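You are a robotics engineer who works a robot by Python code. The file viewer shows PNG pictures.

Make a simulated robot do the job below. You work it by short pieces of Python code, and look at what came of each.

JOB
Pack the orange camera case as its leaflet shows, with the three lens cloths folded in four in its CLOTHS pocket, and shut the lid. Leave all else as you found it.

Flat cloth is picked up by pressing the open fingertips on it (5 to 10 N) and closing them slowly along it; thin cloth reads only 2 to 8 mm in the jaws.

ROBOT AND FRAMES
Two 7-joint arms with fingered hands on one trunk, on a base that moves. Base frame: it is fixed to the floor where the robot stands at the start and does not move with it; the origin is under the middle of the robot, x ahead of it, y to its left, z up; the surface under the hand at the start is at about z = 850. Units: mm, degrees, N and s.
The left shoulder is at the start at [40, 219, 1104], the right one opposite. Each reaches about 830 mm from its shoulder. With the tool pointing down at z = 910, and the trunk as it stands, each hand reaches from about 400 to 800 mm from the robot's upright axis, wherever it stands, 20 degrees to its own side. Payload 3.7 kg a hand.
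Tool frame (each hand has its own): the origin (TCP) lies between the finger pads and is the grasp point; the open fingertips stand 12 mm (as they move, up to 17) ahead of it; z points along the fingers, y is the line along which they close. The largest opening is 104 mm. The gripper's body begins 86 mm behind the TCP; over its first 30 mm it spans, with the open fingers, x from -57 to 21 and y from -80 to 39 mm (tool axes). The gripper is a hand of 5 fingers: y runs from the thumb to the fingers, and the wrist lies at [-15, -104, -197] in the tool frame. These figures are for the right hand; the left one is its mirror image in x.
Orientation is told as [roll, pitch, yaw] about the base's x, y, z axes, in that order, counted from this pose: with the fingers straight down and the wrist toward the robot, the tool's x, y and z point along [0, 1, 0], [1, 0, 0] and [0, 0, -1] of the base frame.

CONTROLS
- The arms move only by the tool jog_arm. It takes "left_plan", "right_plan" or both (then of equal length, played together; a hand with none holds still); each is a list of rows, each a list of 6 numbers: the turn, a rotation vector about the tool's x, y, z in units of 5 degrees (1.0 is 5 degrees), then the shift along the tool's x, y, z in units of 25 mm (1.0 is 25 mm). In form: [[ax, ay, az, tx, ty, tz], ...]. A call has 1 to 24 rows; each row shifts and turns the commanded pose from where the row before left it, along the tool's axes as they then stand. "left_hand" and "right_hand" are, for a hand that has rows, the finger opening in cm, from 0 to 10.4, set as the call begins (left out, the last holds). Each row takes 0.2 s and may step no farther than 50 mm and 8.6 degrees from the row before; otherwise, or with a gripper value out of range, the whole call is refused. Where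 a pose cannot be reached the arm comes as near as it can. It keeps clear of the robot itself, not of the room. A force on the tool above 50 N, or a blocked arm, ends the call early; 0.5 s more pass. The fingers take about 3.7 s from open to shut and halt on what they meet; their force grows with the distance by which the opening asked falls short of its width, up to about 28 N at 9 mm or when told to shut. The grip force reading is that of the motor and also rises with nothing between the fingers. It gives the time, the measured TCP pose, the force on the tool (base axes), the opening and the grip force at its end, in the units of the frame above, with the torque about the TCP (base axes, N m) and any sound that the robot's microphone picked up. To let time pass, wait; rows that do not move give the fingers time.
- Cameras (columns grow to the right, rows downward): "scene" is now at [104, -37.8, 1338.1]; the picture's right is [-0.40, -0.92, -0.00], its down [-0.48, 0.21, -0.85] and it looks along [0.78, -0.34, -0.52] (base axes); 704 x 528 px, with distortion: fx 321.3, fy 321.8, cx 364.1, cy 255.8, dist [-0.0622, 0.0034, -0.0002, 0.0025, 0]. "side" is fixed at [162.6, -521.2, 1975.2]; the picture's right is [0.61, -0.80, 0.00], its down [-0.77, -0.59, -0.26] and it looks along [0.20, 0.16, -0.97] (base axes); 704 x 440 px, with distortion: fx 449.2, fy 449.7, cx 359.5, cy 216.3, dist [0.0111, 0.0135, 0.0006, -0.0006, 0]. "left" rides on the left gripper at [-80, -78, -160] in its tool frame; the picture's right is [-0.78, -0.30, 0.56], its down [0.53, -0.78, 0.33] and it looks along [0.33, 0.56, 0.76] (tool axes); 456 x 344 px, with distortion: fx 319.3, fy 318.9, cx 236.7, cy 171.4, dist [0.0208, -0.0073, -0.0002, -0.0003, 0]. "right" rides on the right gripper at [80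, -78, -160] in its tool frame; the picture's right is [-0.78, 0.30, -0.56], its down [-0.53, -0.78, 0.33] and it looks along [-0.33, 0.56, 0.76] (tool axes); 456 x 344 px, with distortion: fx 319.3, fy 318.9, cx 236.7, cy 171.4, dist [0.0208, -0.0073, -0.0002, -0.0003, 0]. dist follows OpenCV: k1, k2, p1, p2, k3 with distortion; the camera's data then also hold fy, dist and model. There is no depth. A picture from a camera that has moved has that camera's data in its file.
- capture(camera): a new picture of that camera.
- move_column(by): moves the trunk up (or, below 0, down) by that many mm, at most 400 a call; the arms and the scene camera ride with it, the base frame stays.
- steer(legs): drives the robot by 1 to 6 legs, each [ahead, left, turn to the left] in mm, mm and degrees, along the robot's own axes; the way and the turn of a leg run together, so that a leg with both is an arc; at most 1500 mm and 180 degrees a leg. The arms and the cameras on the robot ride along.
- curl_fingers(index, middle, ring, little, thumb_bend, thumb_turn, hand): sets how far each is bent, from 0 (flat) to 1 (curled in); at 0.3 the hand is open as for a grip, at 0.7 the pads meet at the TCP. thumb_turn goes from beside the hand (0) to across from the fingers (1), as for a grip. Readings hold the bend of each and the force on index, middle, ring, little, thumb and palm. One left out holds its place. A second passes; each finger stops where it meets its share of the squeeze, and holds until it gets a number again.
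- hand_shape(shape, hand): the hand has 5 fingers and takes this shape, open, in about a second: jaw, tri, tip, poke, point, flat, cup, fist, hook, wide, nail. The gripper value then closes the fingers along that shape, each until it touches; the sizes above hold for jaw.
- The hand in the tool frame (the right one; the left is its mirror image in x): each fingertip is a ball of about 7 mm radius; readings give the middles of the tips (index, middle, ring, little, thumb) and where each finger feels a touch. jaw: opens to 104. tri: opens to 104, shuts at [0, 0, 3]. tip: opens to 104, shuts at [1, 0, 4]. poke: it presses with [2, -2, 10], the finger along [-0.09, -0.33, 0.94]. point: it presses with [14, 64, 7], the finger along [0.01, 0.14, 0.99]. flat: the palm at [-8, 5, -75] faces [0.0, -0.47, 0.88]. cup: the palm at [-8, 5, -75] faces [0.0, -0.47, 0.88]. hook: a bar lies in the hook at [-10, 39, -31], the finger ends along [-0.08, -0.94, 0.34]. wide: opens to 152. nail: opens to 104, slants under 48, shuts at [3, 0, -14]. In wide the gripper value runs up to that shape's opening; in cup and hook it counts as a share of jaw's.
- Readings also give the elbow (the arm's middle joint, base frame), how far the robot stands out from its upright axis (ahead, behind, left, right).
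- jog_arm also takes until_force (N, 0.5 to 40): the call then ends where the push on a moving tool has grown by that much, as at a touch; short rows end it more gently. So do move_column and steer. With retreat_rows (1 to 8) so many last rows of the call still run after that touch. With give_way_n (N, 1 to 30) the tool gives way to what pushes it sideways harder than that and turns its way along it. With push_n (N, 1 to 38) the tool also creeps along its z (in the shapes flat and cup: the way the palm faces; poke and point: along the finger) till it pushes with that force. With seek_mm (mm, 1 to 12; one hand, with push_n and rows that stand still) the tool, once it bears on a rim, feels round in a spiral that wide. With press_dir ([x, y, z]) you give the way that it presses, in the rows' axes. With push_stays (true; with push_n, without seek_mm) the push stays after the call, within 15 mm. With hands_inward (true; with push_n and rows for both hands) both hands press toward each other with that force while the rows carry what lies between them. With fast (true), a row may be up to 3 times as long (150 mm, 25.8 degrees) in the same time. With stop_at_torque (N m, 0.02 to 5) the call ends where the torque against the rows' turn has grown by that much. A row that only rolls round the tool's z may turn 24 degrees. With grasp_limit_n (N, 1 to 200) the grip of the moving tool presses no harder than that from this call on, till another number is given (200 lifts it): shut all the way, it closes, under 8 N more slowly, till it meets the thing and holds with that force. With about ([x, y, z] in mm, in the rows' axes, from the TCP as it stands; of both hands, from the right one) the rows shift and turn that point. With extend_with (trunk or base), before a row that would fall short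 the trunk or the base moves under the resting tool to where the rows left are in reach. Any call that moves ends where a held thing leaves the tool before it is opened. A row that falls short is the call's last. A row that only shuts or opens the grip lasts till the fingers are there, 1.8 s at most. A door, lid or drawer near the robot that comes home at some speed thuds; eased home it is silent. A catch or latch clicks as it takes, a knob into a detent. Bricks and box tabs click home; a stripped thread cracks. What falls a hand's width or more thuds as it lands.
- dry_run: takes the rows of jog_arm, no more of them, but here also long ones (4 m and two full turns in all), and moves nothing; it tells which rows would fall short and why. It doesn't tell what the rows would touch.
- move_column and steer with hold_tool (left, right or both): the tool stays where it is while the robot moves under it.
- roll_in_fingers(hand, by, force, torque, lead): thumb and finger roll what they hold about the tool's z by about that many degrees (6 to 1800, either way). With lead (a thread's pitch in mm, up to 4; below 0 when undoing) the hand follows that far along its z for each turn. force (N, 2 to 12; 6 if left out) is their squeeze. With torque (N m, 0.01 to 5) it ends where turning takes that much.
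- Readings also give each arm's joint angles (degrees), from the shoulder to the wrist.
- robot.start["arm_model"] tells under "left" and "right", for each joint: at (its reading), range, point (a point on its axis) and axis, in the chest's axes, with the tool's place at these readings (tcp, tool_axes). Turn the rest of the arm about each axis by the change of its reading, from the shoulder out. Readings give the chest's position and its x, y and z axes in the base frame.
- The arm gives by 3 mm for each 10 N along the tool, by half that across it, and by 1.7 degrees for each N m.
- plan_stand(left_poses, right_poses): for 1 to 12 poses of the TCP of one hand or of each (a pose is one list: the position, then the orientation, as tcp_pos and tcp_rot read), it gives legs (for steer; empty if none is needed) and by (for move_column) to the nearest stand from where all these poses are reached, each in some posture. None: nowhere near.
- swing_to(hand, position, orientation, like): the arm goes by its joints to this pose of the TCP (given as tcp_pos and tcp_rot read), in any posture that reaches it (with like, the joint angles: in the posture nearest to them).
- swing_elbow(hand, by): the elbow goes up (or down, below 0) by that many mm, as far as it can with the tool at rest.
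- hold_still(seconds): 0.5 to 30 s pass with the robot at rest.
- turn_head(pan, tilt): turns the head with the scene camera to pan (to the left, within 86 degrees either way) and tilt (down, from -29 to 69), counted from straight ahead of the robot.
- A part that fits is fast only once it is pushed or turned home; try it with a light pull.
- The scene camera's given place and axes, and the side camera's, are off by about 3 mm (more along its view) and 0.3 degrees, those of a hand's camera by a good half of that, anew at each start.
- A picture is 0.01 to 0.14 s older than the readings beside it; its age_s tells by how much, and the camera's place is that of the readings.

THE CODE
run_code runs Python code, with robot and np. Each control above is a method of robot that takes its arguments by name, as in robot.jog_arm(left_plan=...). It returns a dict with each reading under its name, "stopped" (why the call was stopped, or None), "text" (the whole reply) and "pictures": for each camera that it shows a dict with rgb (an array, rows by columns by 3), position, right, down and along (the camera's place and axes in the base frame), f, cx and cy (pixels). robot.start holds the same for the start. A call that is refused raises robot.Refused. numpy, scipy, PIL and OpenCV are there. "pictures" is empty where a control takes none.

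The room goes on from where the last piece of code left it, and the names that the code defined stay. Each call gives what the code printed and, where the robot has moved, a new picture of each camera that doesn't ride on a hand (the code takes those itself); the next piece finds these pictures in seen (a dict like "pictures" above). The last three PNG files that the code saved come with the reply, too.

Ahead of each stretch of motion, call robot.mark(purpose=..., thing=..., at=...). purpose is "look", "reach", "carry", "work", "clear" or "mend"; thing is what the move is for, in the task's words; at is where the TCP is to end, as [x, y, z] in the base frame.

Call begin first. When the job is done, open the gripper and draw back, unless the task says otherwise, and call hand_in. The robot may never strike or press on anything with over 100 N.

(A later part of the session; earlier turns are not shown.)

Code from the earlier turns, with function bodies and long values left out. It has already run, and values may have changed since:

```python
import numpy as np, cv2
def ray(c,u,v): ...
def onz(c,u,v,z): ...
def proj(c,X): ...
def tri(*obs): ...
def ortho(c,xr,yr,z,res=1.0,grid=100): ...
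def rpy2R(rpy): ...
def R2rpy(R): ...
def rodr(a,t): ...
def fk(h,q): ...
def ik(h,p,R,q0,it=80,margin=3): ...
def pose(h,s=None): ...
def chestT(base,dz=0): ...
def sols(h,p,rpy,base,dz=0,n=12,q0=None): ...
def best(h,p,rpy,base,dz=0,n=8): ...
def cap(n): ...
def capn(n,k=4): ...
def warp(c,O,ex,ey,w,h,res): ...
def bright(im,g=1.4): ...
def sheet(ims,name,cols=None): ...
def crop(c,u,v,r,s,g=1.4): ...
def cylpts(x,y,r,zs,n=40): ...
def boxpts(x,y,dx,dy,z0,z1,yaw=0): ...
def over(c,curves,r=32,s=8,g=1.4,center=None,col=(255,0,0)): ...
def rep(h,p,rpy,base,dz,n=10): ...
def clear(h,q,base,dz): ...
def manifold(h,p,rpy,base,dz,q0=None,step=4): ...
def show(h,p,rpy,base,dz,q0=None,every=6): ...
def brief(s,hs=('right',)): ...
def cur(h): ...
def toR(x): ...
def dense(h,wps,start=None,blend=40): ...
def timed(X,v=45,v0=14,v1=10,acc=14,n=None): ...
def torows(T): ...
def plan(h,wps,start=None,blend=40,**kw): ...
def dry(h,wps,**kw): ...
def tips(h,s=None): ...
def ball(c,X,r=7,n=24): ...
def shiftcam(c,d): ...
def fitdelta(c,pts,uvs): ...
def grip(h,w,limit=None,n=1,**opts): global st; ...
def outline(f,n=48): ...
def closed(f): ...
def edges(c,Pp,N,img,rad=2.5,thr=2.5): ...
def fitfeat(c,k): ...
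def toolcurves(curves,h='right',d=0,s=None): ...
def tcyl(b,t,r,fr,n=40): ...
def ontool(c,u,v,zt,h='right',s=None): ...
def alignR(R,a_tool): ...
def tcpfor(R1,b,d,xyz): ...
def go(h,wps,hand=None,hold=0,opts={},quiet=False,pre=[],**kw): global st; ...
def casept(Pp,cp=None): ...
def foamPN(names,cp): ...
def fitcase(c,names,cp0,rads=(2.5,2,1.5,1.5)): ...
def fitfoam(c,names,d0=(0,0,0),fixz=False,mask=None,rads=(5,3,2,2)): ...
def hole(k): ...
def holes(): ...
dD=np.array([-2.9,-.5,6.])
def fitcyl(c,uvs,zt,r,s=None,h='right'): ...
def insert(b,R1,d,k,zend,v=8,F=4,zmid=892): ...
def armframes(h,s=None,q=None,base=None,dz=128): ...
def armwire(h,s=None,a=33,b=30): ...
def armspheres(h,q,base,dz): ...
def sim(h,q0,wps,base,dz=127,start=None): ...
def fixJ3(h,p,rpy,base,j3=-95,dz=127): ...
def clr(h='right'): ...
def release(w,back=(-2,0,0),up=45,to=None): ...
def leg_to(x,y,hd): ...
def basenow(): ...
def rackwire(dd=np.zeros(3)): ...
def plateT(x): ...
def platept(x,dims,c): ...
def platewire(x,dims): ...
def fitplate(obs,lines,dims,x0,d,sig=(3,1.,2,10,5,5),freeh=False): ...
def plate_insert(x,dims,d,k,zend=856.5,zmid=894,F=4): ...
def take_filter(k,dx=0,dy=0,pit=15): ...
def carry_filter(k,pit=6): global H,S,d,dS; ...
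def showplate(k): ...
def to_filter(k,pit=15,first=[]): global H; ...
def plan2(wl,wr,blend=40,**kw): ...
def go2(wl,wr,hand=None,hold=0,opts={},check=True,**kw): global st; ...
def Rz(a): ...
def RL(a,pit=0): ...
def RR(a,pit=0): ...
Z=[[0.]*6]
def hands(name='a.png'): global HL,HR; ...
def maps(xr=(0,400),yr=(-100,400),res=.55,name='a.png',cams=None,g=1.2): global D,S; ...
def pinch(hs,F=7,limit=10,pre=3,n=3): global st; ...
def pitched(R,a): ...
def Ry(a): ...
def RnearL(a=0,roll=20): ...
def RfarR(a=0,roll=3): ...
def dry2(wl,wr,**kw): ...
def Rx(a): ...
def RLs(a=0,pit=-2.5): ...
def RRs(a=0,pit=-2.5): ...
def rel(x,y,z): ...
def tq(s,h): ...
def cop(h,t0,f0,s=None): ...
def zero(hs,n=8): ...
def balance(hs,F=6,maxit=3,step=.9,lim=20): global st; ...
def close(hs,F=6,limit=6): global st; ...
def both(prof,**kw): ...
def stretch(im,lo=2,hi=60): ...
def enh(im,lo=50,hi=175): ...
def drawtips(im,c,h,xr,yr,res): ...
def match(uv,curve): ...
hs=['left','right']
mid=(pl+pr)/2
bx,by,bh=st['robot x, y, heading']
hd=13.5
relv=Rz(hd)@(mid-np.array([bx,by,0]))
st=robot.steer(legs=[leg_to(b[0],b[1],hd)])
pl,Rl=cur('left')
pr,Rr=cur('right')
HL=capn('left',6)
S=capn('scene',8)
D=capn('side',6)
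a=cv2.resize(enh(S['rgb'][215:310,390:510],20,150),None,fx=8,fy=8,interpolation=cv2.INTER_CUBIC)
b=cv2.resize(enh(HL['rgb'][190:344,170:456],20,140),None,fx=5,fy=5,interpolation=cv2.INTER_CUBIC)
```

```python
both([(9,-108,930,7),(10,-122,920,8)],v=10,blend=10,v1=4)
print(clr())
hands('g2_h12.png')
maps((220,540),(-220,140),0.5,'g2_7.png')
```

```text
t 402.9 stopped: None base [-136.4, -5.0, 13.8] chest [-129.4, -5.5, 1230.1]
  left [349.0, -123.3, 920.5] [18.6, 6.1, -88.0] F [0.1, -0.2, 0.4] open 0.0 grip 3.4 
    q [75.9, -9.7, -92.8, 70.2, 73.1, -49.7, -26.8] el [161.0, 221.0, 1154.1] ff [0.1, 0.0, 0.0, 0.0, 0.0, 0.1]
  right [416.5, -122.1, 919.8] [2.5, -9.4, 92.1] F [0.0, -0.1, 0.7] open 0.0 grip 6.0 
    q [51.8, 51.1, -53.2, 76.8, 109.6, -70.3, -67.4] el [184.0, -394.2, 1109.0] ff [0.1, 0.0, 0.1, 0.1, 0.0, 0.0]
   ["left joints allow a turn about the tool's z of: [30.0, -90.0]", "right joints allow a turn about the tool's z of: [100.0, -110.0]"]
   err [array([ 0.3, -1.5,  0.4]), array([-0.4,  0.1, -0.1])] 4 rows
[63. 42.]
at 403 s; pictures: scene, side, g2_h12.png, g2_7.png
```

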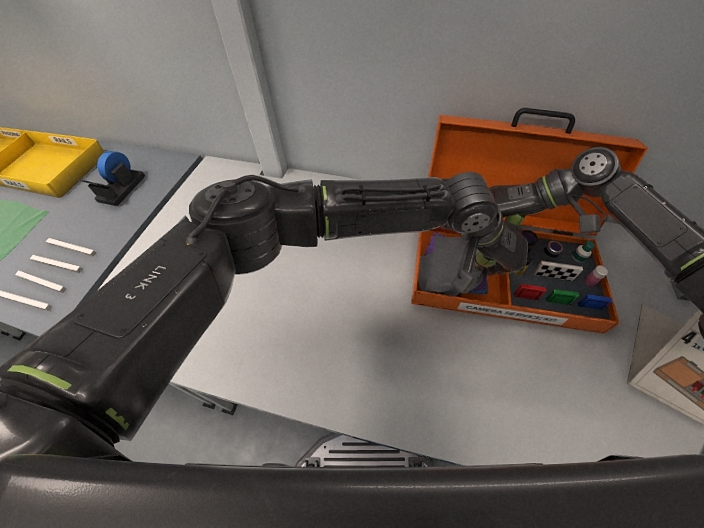

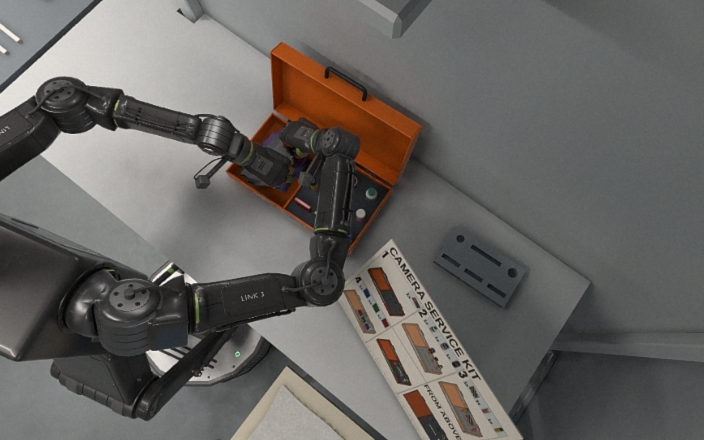

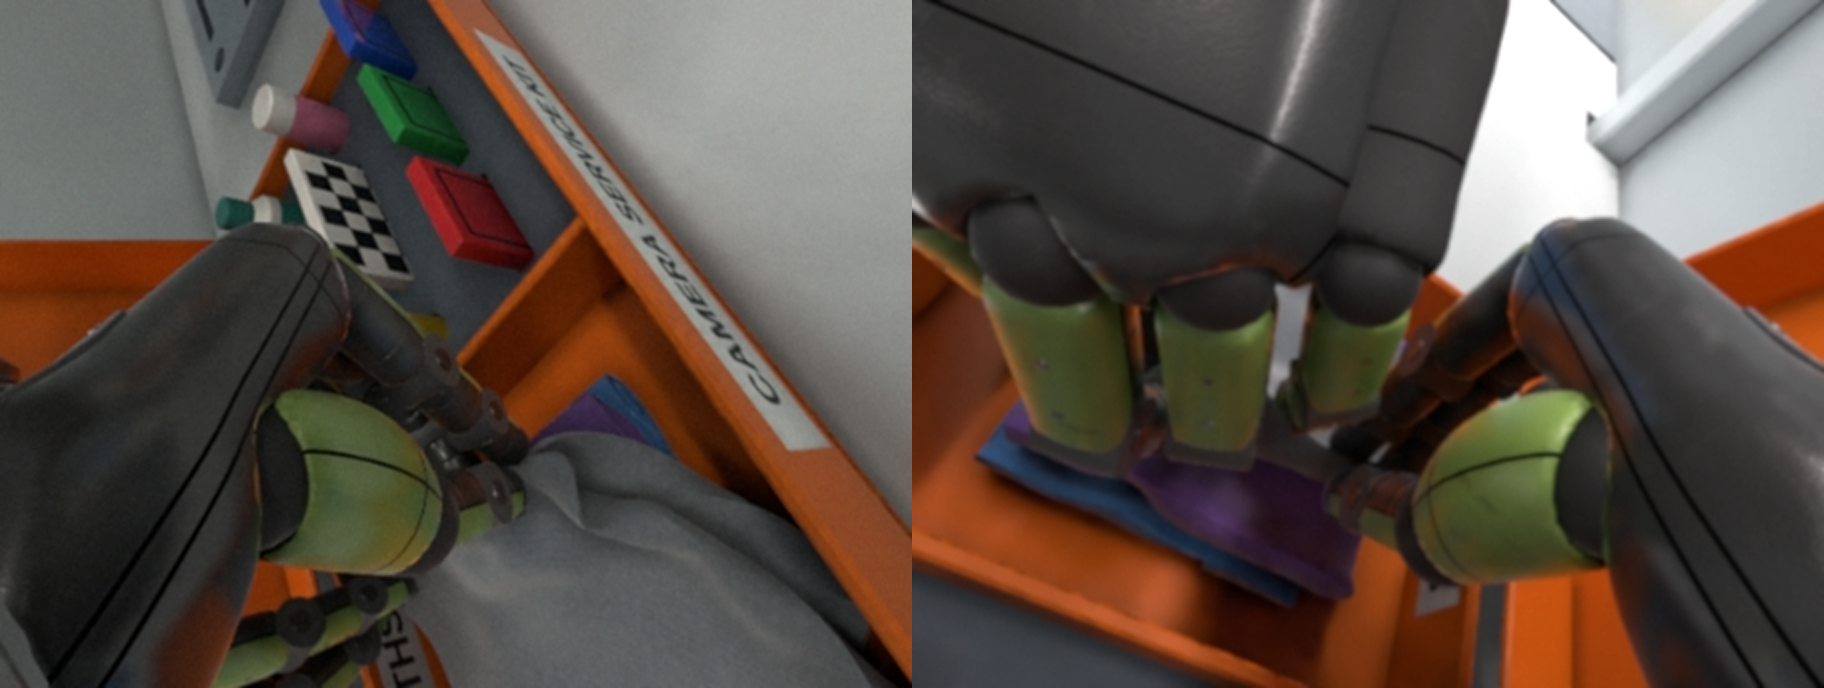

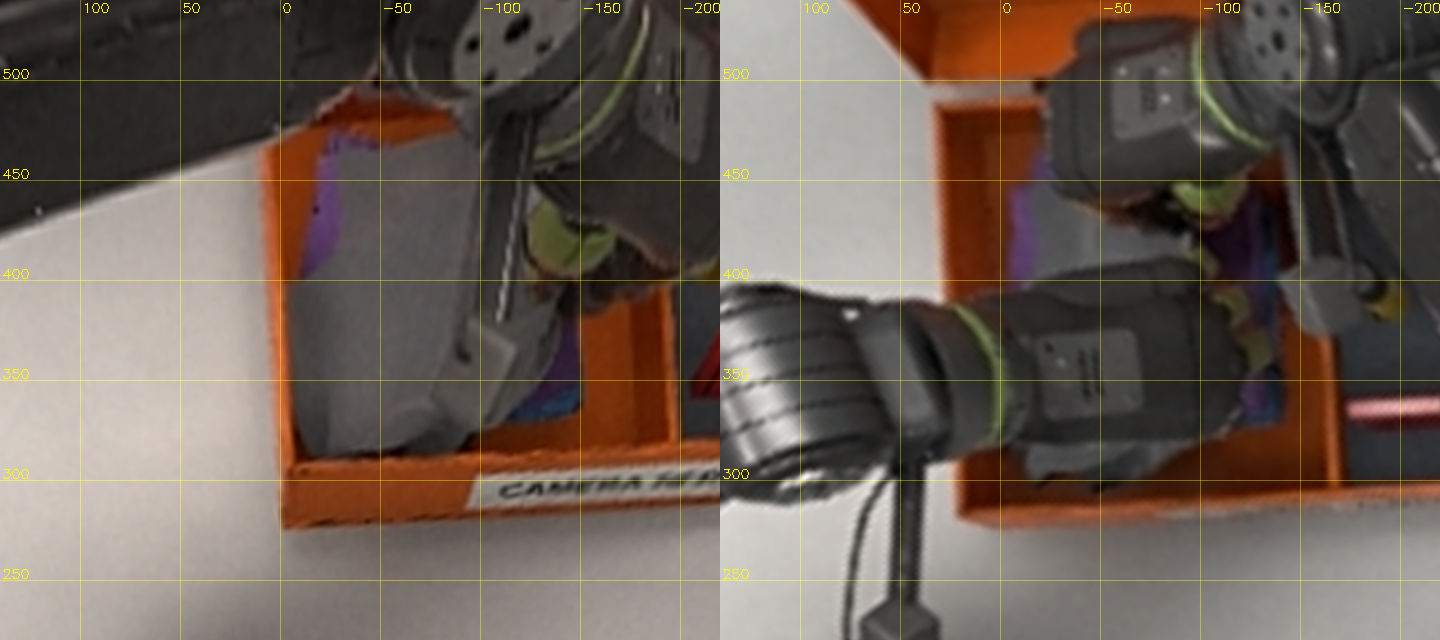

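```python
both([(10,-125,908,8),(10,-126,895,8)],v=8,blend=10,v1=4)
print(clr())
hands('g2_h13.png')
maps((220,540),(-220,140),0.5,'g2_8.png')
```

```text
t 405.0 stopped: None base [-136.4, -5.0, 13.8] chest [-129.4, -5.2, 1230.6]
  left [348.5, -124.0, 895.3] [18.5, 6.2, -88.0] F [0.1, -0.5, 0.3] open 0.0 grip 2.8 
    q [72.2, -10.3, -92.8, 67.8, 70.6, -48.7, -28.4] el [155.8, 216.1, 1135.9] ff [0.0, 0.0, 0.0, 0.1, 0.1, 0.0]
  right [417.5, -126.0, 894.6] [2.7, -9.3, 92.0] F [-0.2, -0.1, 0.4] open 0.0 grip 6.4 
    q [49.6, 49.8, -53.1, 73.7, 109.4, -69.5, -70.8] el [182.1, -389.9, 1100.0] ff [0.0, 0.1, 0.2, 0.0, 0.1, 0.0]
   ["left joints allow a turn about the tool's z of: [30.0, -80.0]", "right joints allow a turn about the tool's z of: [110.0, -110.0]"]
   err [array([-0.2,  1.8,  0.2]), array([ 0.6,  0.2, -0.3])] 4 rows
[60. 35.]
at 405 s; pictures: scene, side, g2_h13.png, g2_8.png
```

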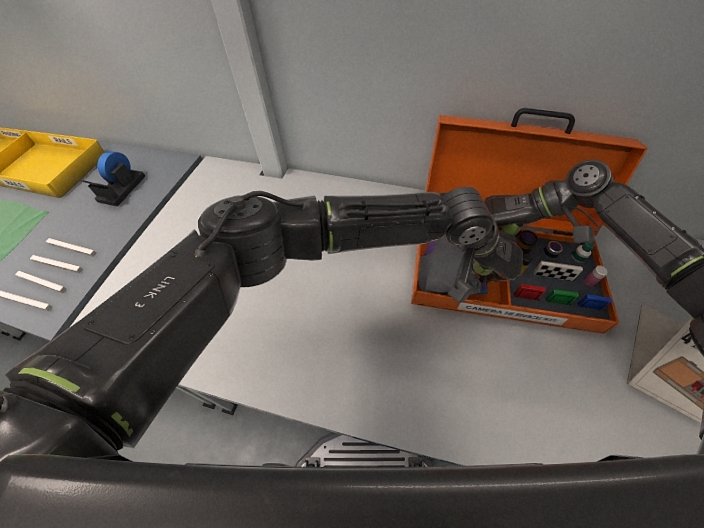

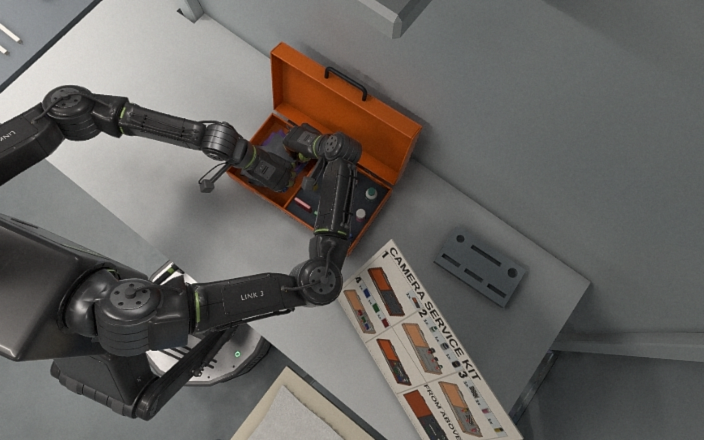

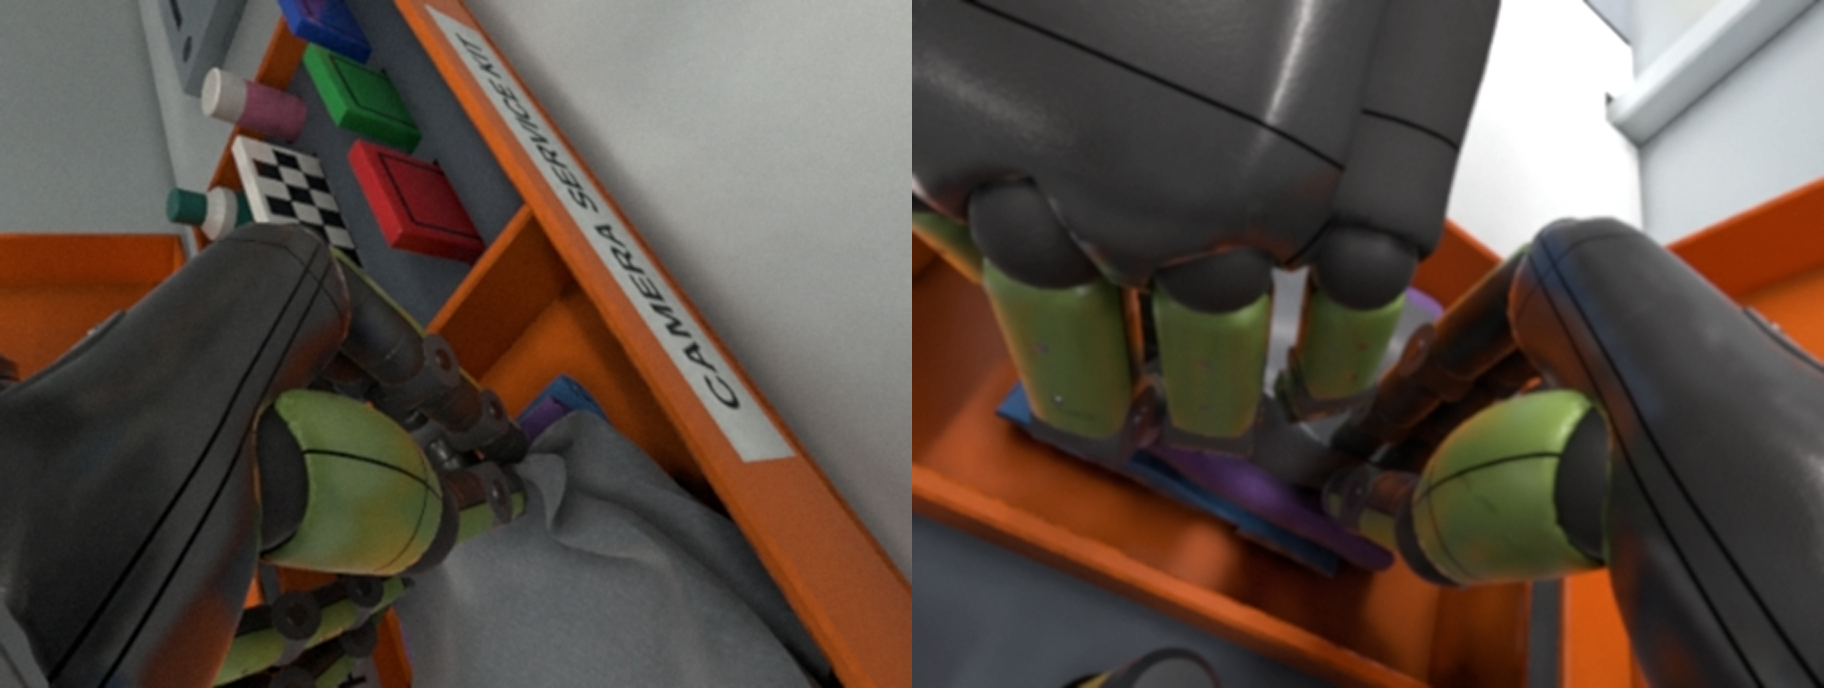

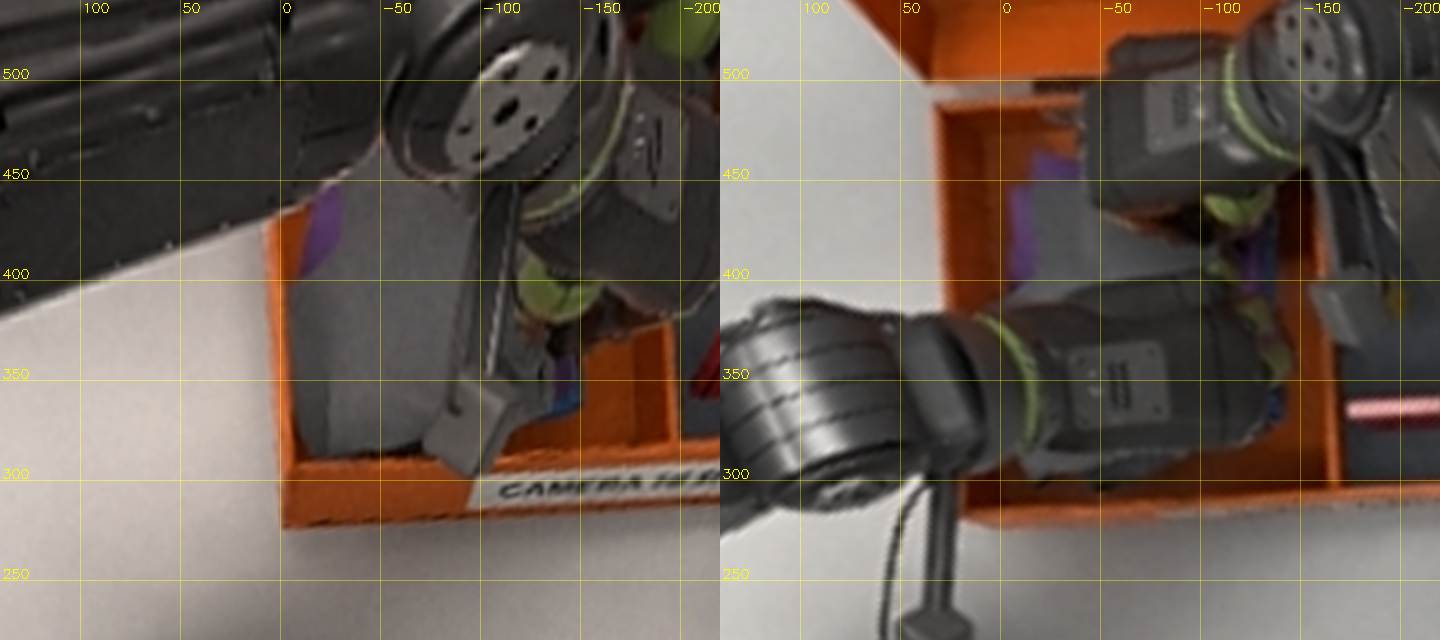

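```python
robot.mark(purpose='clear',thing='grey lens cloth',at=[347,-120,960])
st=robot.jog_arm(left_plan=Z*2,right_plan=Z*2,left_hand=2.2,right_hand=2.2)
brief(st,hs)
both([(10,-131,910,8),(8,-122,960,4)],v=14,blend=10)
hands('g2_h14.png')
maps((220,540),(-220,140),0.5,'g2_9.png')
```

```text
t 406.2 stopped: None base [-136.4, -5.0, 13.8] chest [-129.4, -5.1, 1230.6]
  left [348.5, -124.1, 895.4] [18.5, 6.1, -88.0] F [-0.1, -0.1, 0.5] open 20.4 grip 0.1 
    q [72.2, -10.3, -92.8, 67.8, 70.6, -48.7, -28.4] el [155.8, 216.1, 1135.9] ff [0.0, 0.0, 0.0, 0.1, 0.1, 0.0]
  right [417.6, -126.1, 894.8] [2.7, -9.3, 92.0] F [-0.1, -0.2, 0.3] open 22.4 grip 0.2 
    q [49.6, 49.9, -53.1, 73.7, 109.4, -69.5, -70.8] el [182.1, -389.9, 1100.0] ff [0.0, 0.0, 0.0, 0.0, 0.1, 0.0]
   ["left joints allow a turn about the tool's z of: [30.0, -80.0]", "right joints allow a turn about the tool's z of: [110.0, -110.0]"]
t 408.3 stopped: None base [-136.4, -5.0, 13.8] chest [-129.4, -5.0, 1230.6]
  left [346.3, -121.8, 960.2] [18.3, 2.6, -88.0] F [0.3, -0.3, 0.1] open 20.4 grip 0.2 
    q [76.5, -6.8, -87.2, 75.1, 73.2, -52.4, -26.2] el [161.9, 237.0, 1159.0] ff [0.0, 0.0, 0.0, 0.0, 0.0, 0.0]
  right [414.9, -121.1, 960.4] [2.9, -5.5, 92.0] F [0.0, -0.3, 0.6] open 22.4 grip 0.1 
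    q [56.6, 51.9, -53.0, 80.9, 106.0, -74.7, -59.1] el [191.0, -395.0, 1126.0] ff [0.0, 0.0, 0.0, 0.1, 0.0, 0.1]
   ["left joints allow a turn about the tool's z of: [40.0, -90.0]", "right joints allow a turn about the tool's z of: [100.0, -120.0]"]
   err [array([-0.4,  0. ,  0.1]), array([-0. ,  1.1,  0.5])] 5 rows
at 408 s; pictures: scene, side, g2_h14.png, g2_9.png
```

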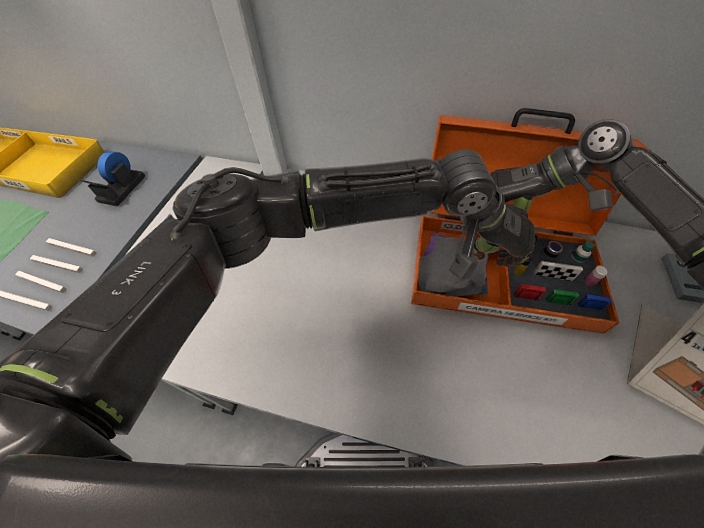

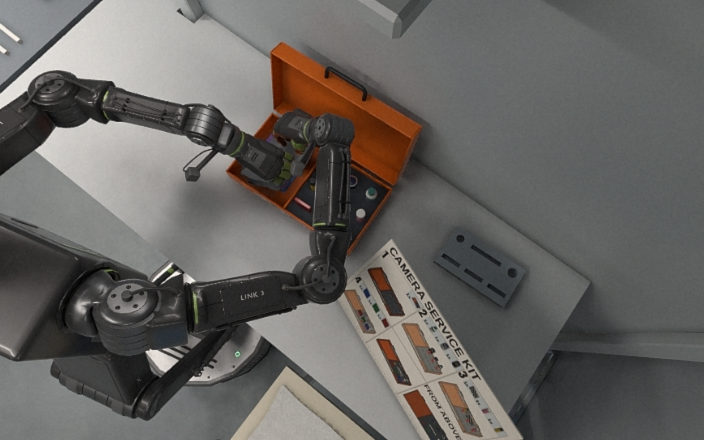

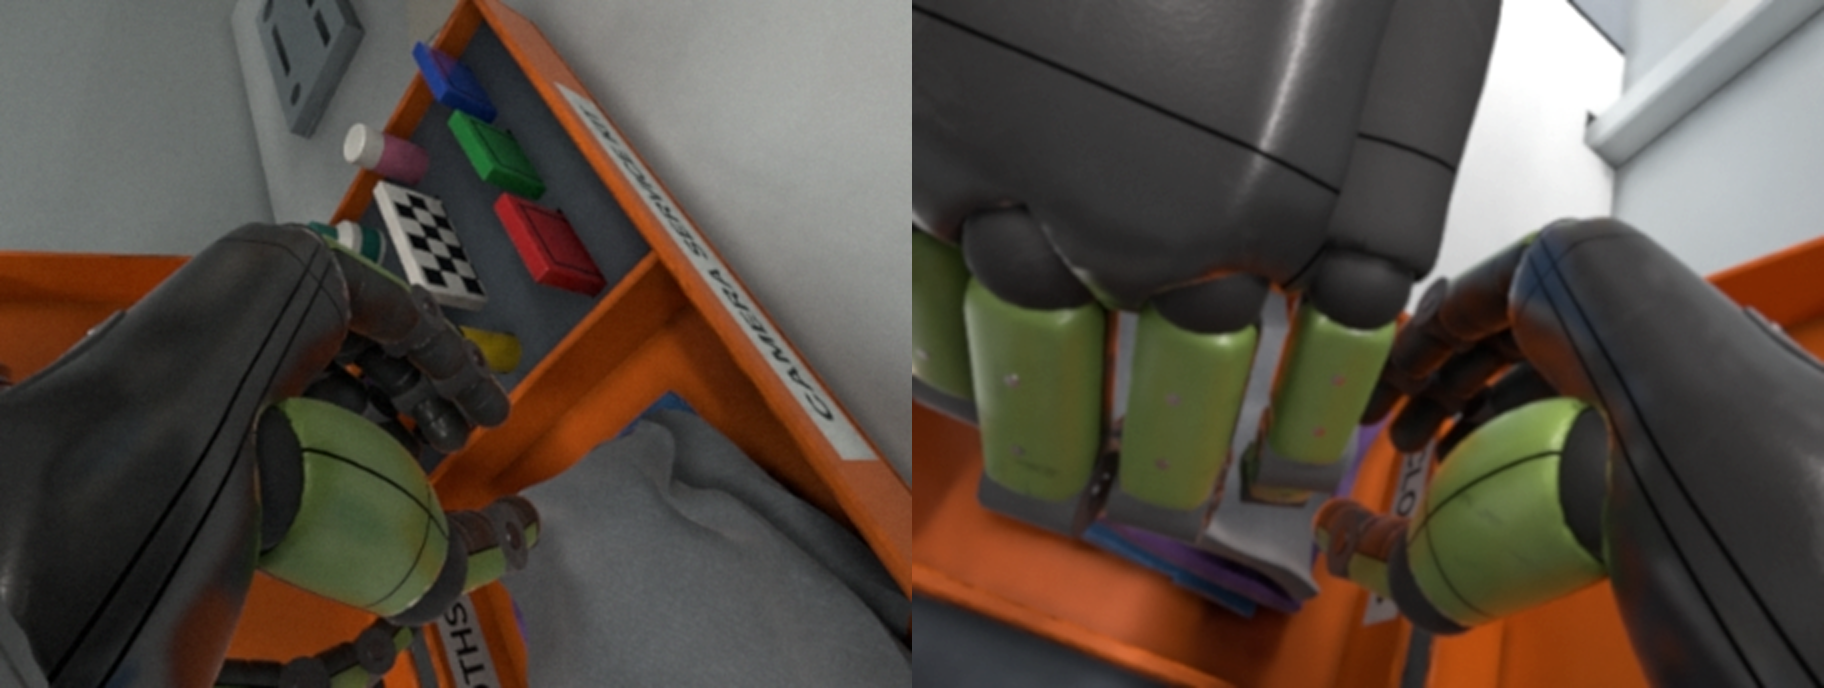

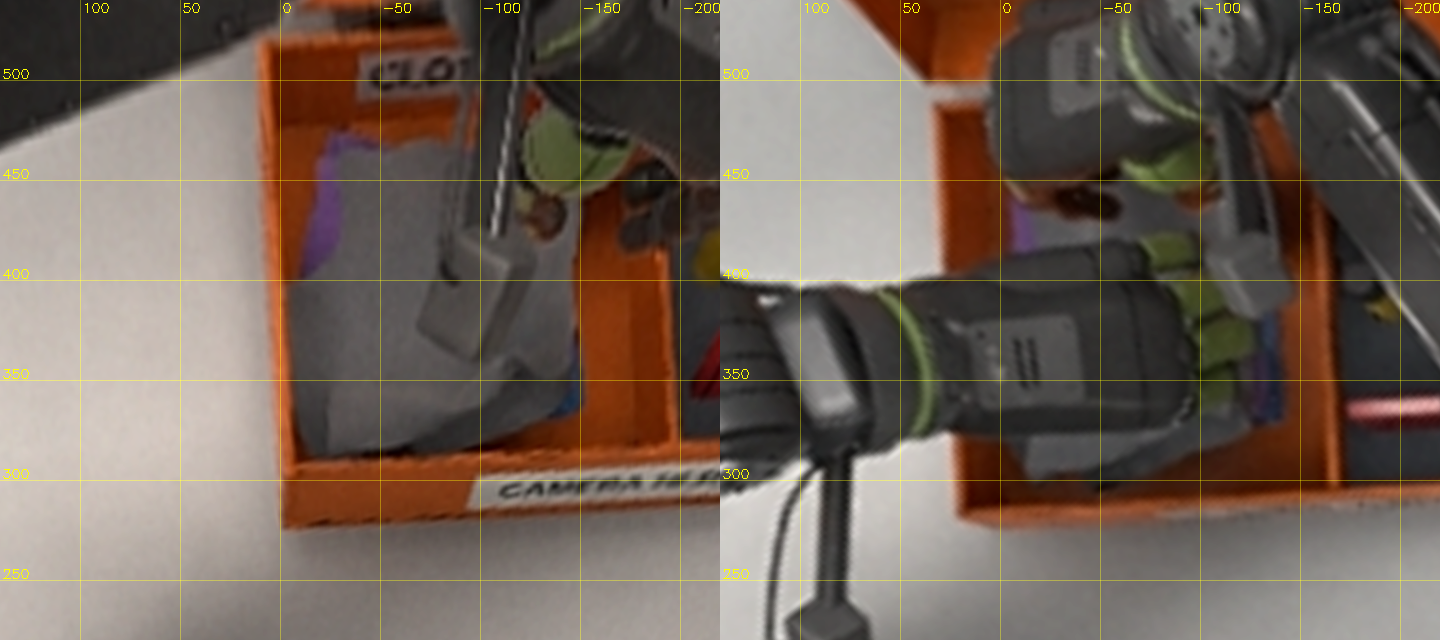

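```python
S=capn('scene',8);D=capn('side',8)
print(dD)
sheet([crop(S,543,125,45,10,1.3),crop(D,345,82,45,10,1.3)],'lid1.png')
sheet([crop(S,450,130,30,10,1.3),crop(S,630,150,30,10,1.3),crop(D,285,58,30,10,1.3)],'lid2.png')
sheet([crop(D,405,130,30,10,1.3),crop(D,395,185,30,10,1.3),crop(D,275,115,30,10,1.3)],'lid3.png')
```

```text
[-2.9 -0.5  6. ]
at 408 s; pictures: lid1.png, lid2.png, lid3.png
```

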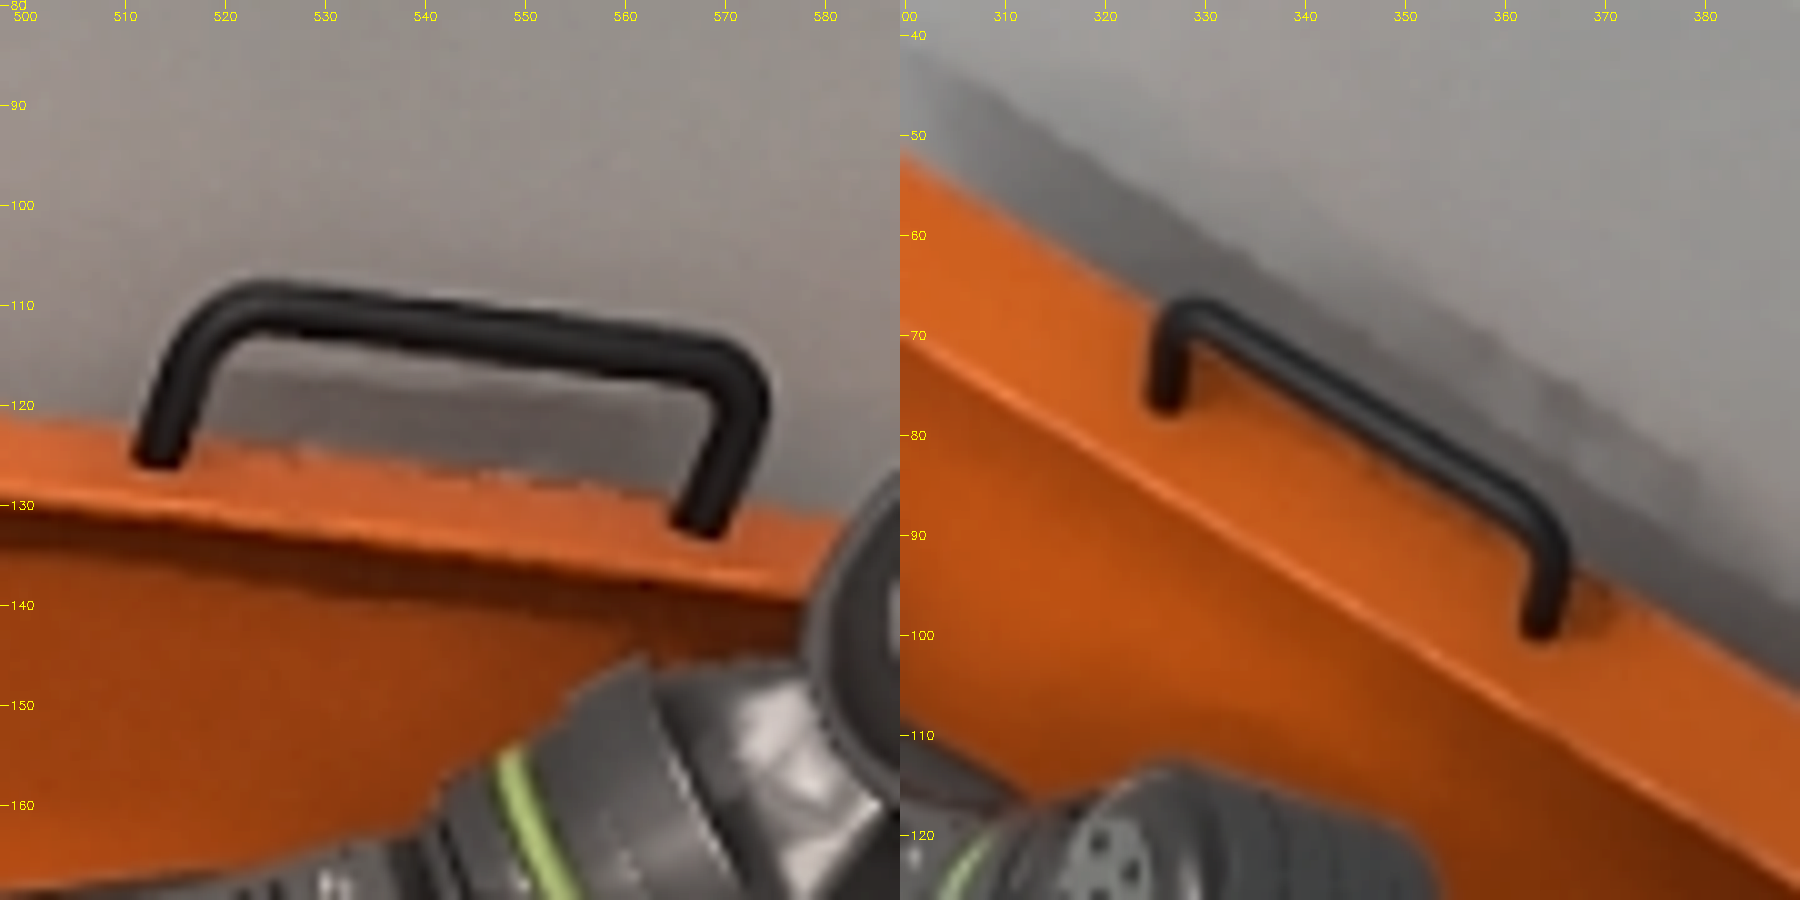

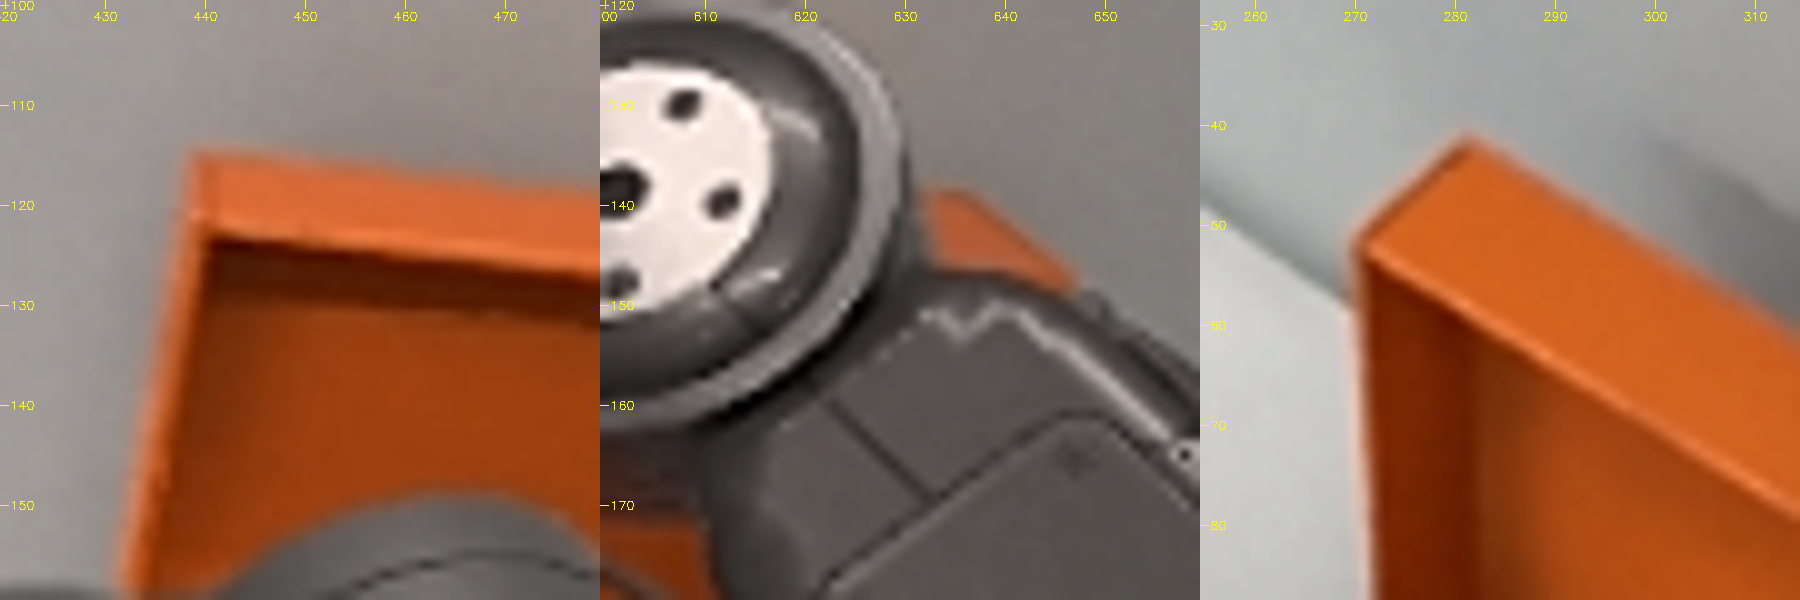

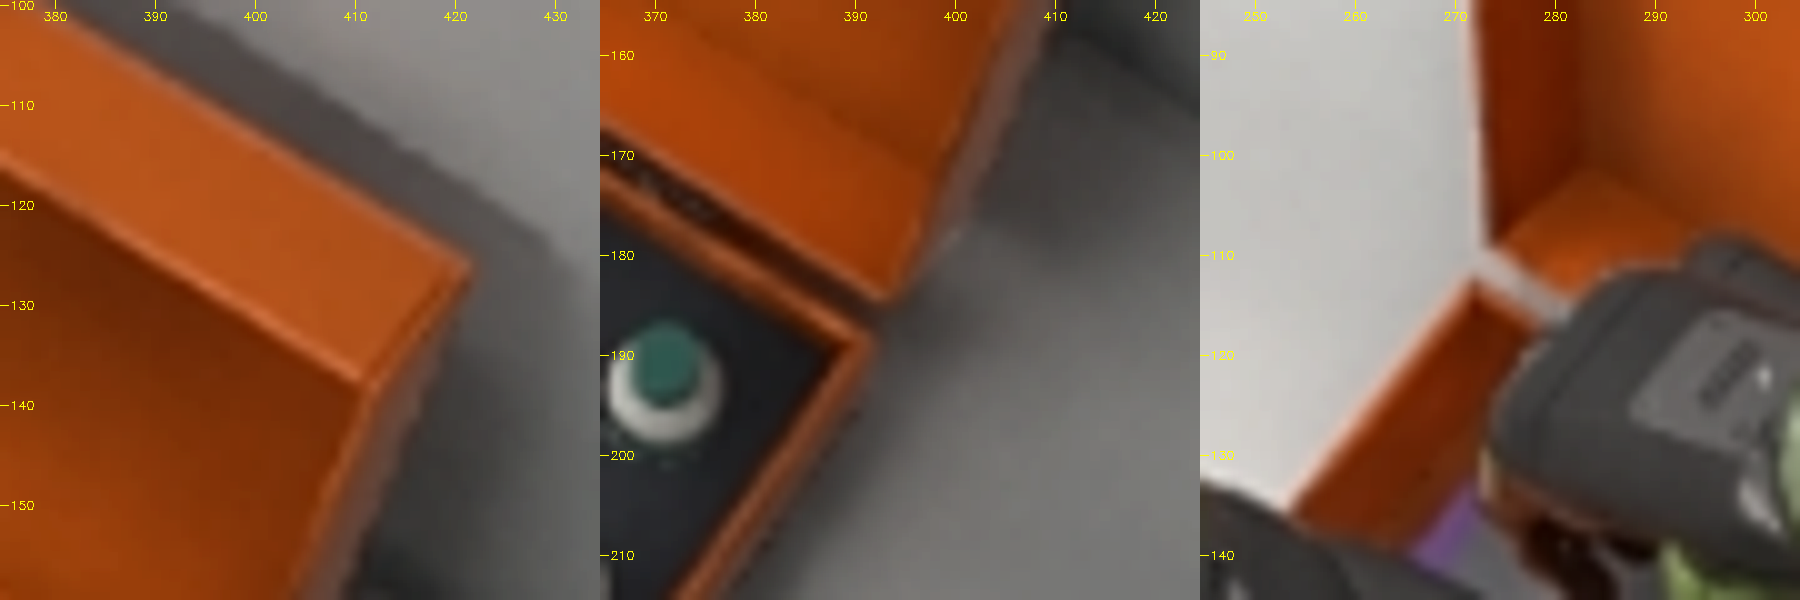

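```python
Dd=shiftcam(D,dD)
pts={'footL':((513.3,125.3),(326.0,77.0)),'footR':((567.3,132.2),(363.5,99.5)),
 'cornL':((518.5,109.8),(326.3,66.5)),'cornR':((574.2,115.8),(366.0,88.8)),
 'lidL_back':((438.7,114.8),(281.5,41.0)),'lidL_rim':((438.0,121.6),(269.7,51.5)),'lidR_back':((636,138.6),(421.8,125.8)),'lidR_rim':((647.5,148.0),(411.8,138.3))}
LP={}
for k,(a,b) in pts.items():
    X,e=tri((S,*a),(Dd,*b));LP[k]=X;print(k,X.round(1),e)
for k,uv in {'backL':(271.6,112.0),'backR':(391.8,188.4),'frontL':(226,171),'frontR':(349.5,253.5)}.items(): print(k,onz(Dd,*uv,892).round(1))
for k,uv in {'lidbotL':(273,109),'lidbotR':(393.6,185)}.items(): print(k,onz(Dd,*uv,897).round(1))
sheet([crop(S,425,215,20,12,1.3),crop(S,420,295,20,12,1.3),crop(S,612,322,20,12,1.3)],'lid4.png')
sheet([crop(D,235,172,20,12,1.3),crop(D,348,245,20,12,1.3)],'lid5.png')
```

```text
footL [ 557.8 -124.9 1093.6] [1.1, 1.1]
footR [ 564.2 -225.  1093.3] [0.9, 0.9]
cornL [ 564.4 -123.8 1122.5] [0.3, 0.3]
cornR [ 573.6 -224.5 1122.4] [0.1, 0.1]
lidL_back [ 571.6   16.4 1086. ] [0.3, 0.3]
lidL_rim [ 530.5   15.  1095.3] [0.7, 0.7]
lidR_back [ 593.3 -362.1 1087.3] [1.1, 1.1]
lidR_rim [ 550.6 -364.6 1097.6] [0.1, 0.1]
backL [476.8  14.2 892. ]
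backR [ 498.1 -367.9  892. ]
frontL [277.7  -0.4 892. ]
frontR [ 299.7 -384.4  892. ]
lidbotL [484.3  14.4 897. ]
lidbotR [ 506.7 -366.9  897. ]
at 408 s; pictures: lid4.png, lid5.png
```

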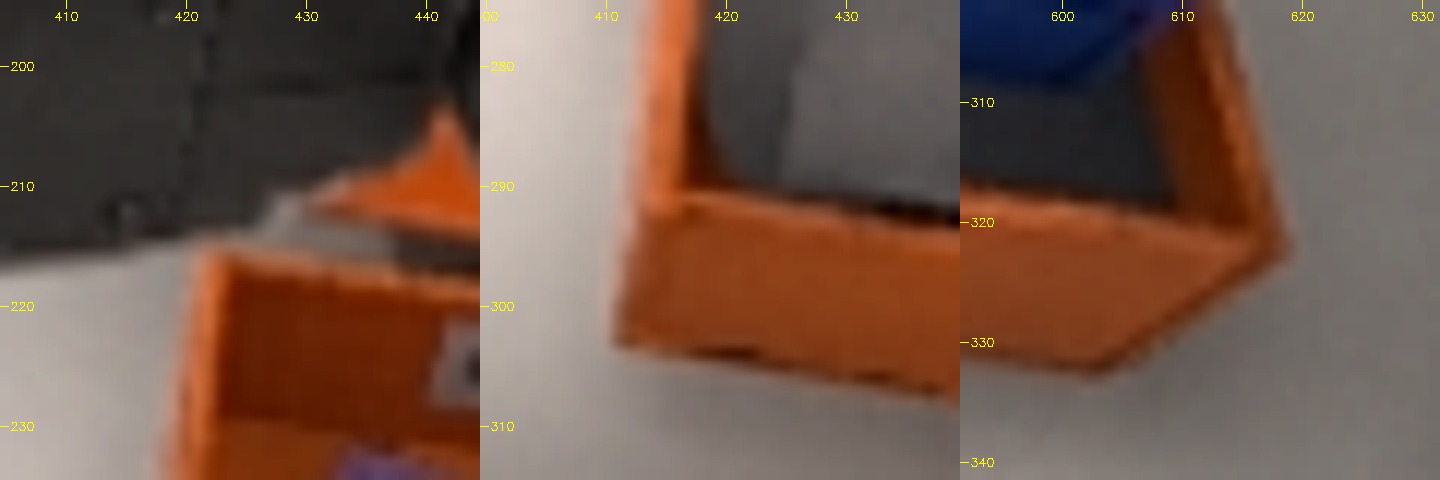

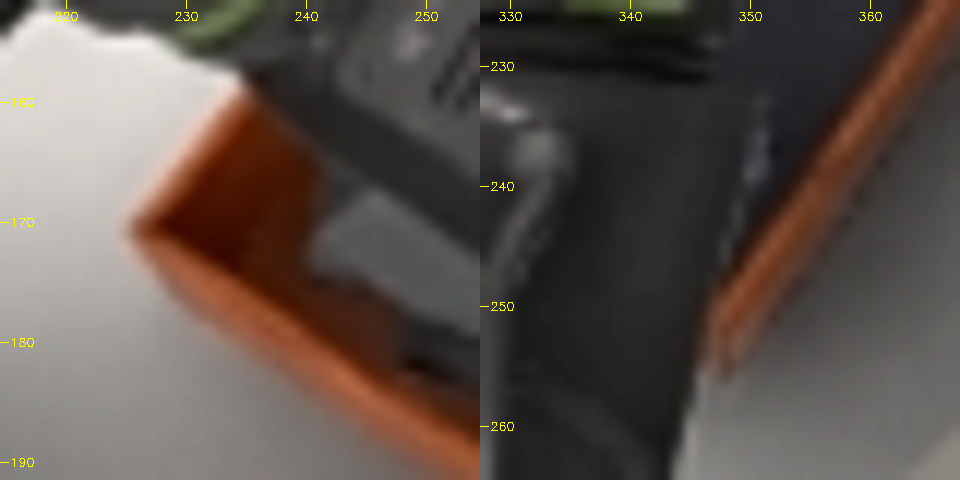

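```python
am=robot.start['arm_model']['right']
print({k:(v if k!='joints' else [j['range'] for j in v]) for k,v in am.items()} if isinstance(am,dict) else am)
cy_=3.3
Hc=np.array([492.,-176.8,892.]);Bh=np.array([568.3,-174.5,1121.])
def barpos(a): return Hc+Rz(cy_)@Ry(-a)@Rz(-cy_)@(Bh-Hc)
print([barpos(a).round(1) for a in (0,30,60,90,103)])
```

```text
{'at': [113.86, 72.55, -70.64, 105.88, 88.03, -97.89, 32.87], 'range': [[-66.0, 170.0], [-23.0, 147.0], [-147.0, 147.0], [2.0, 144.0], [-164.0, 164.0], [-115.0, 115.0], [-172.0, 172.0]], 'point': [[38.7, -149.1, 0.8], [38.7, -217.7, 0.9], [64.8, -308.4, 12.6], [139.4, -514.5, 53.3], [203.4, -481.3, 116.3], [320.3, -375.0, 237.5], [353.3, -375.2, 193.5]], 'axis': [[0.0, -1.0, 0.0013], [0.4056, -0.0012, -0.914], [0.2742, -0.9538, 0.1229], [-0.6717, -0.0984, 0.7342], [0.5869, 0.534, 0.6086], [0.4286, -0.8426, 0.326], [0.5998, -0.0044, -0.8002]], 'slides': [False, False, False, False, False, False, False], 'tcp': [424.3, -360.8, 40.0], 'tool_axes': [[0.0066, 1.0, -0.0006], [1.0, -0.0066, -0.0025], [-0.0025, -0.0006, -1.0]], 'A': array([[ 0. , -1. ,  0. ],
       [ 0.4, -0. , -0.9],
       [ 0.3, -1. ,  0.1],
       [-0.7, -0.1,  0.7],
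       [ 0.6,  0.5,  0.6],
       [ 0.4, -0.8,  0.3],
       [ 0.6, -0. , -0.8]]), 'Pt': array([[  38.7, -149.1,    0.8],
       [  38.7, -217.7,    0.9],
       [  64.8, -308.4,   12.6],
       [ 139.4, -514.5,   53.3],
       [ 203.4, -481.3,  116.3],
       [ 320.3, -375. ,  237.5],
       [ 353.3, -375.2,  193.5]]), 'Rt': array([[ 0.,  1., -0.],
       [ 1., -0., -0.],
       [-0., -0., -1.]])}
[array([ 568.3, -174.5, 1121. ]), array([ 443.8, -181.7, 1128.5]), array([ 332.2, -188.1, 1072.6]), array([ 263.5, -192.1,  968.3]), array([ 252.2, -192.7,  914.8])]
at 408 s; pictures: none, as the robot has not moved
```

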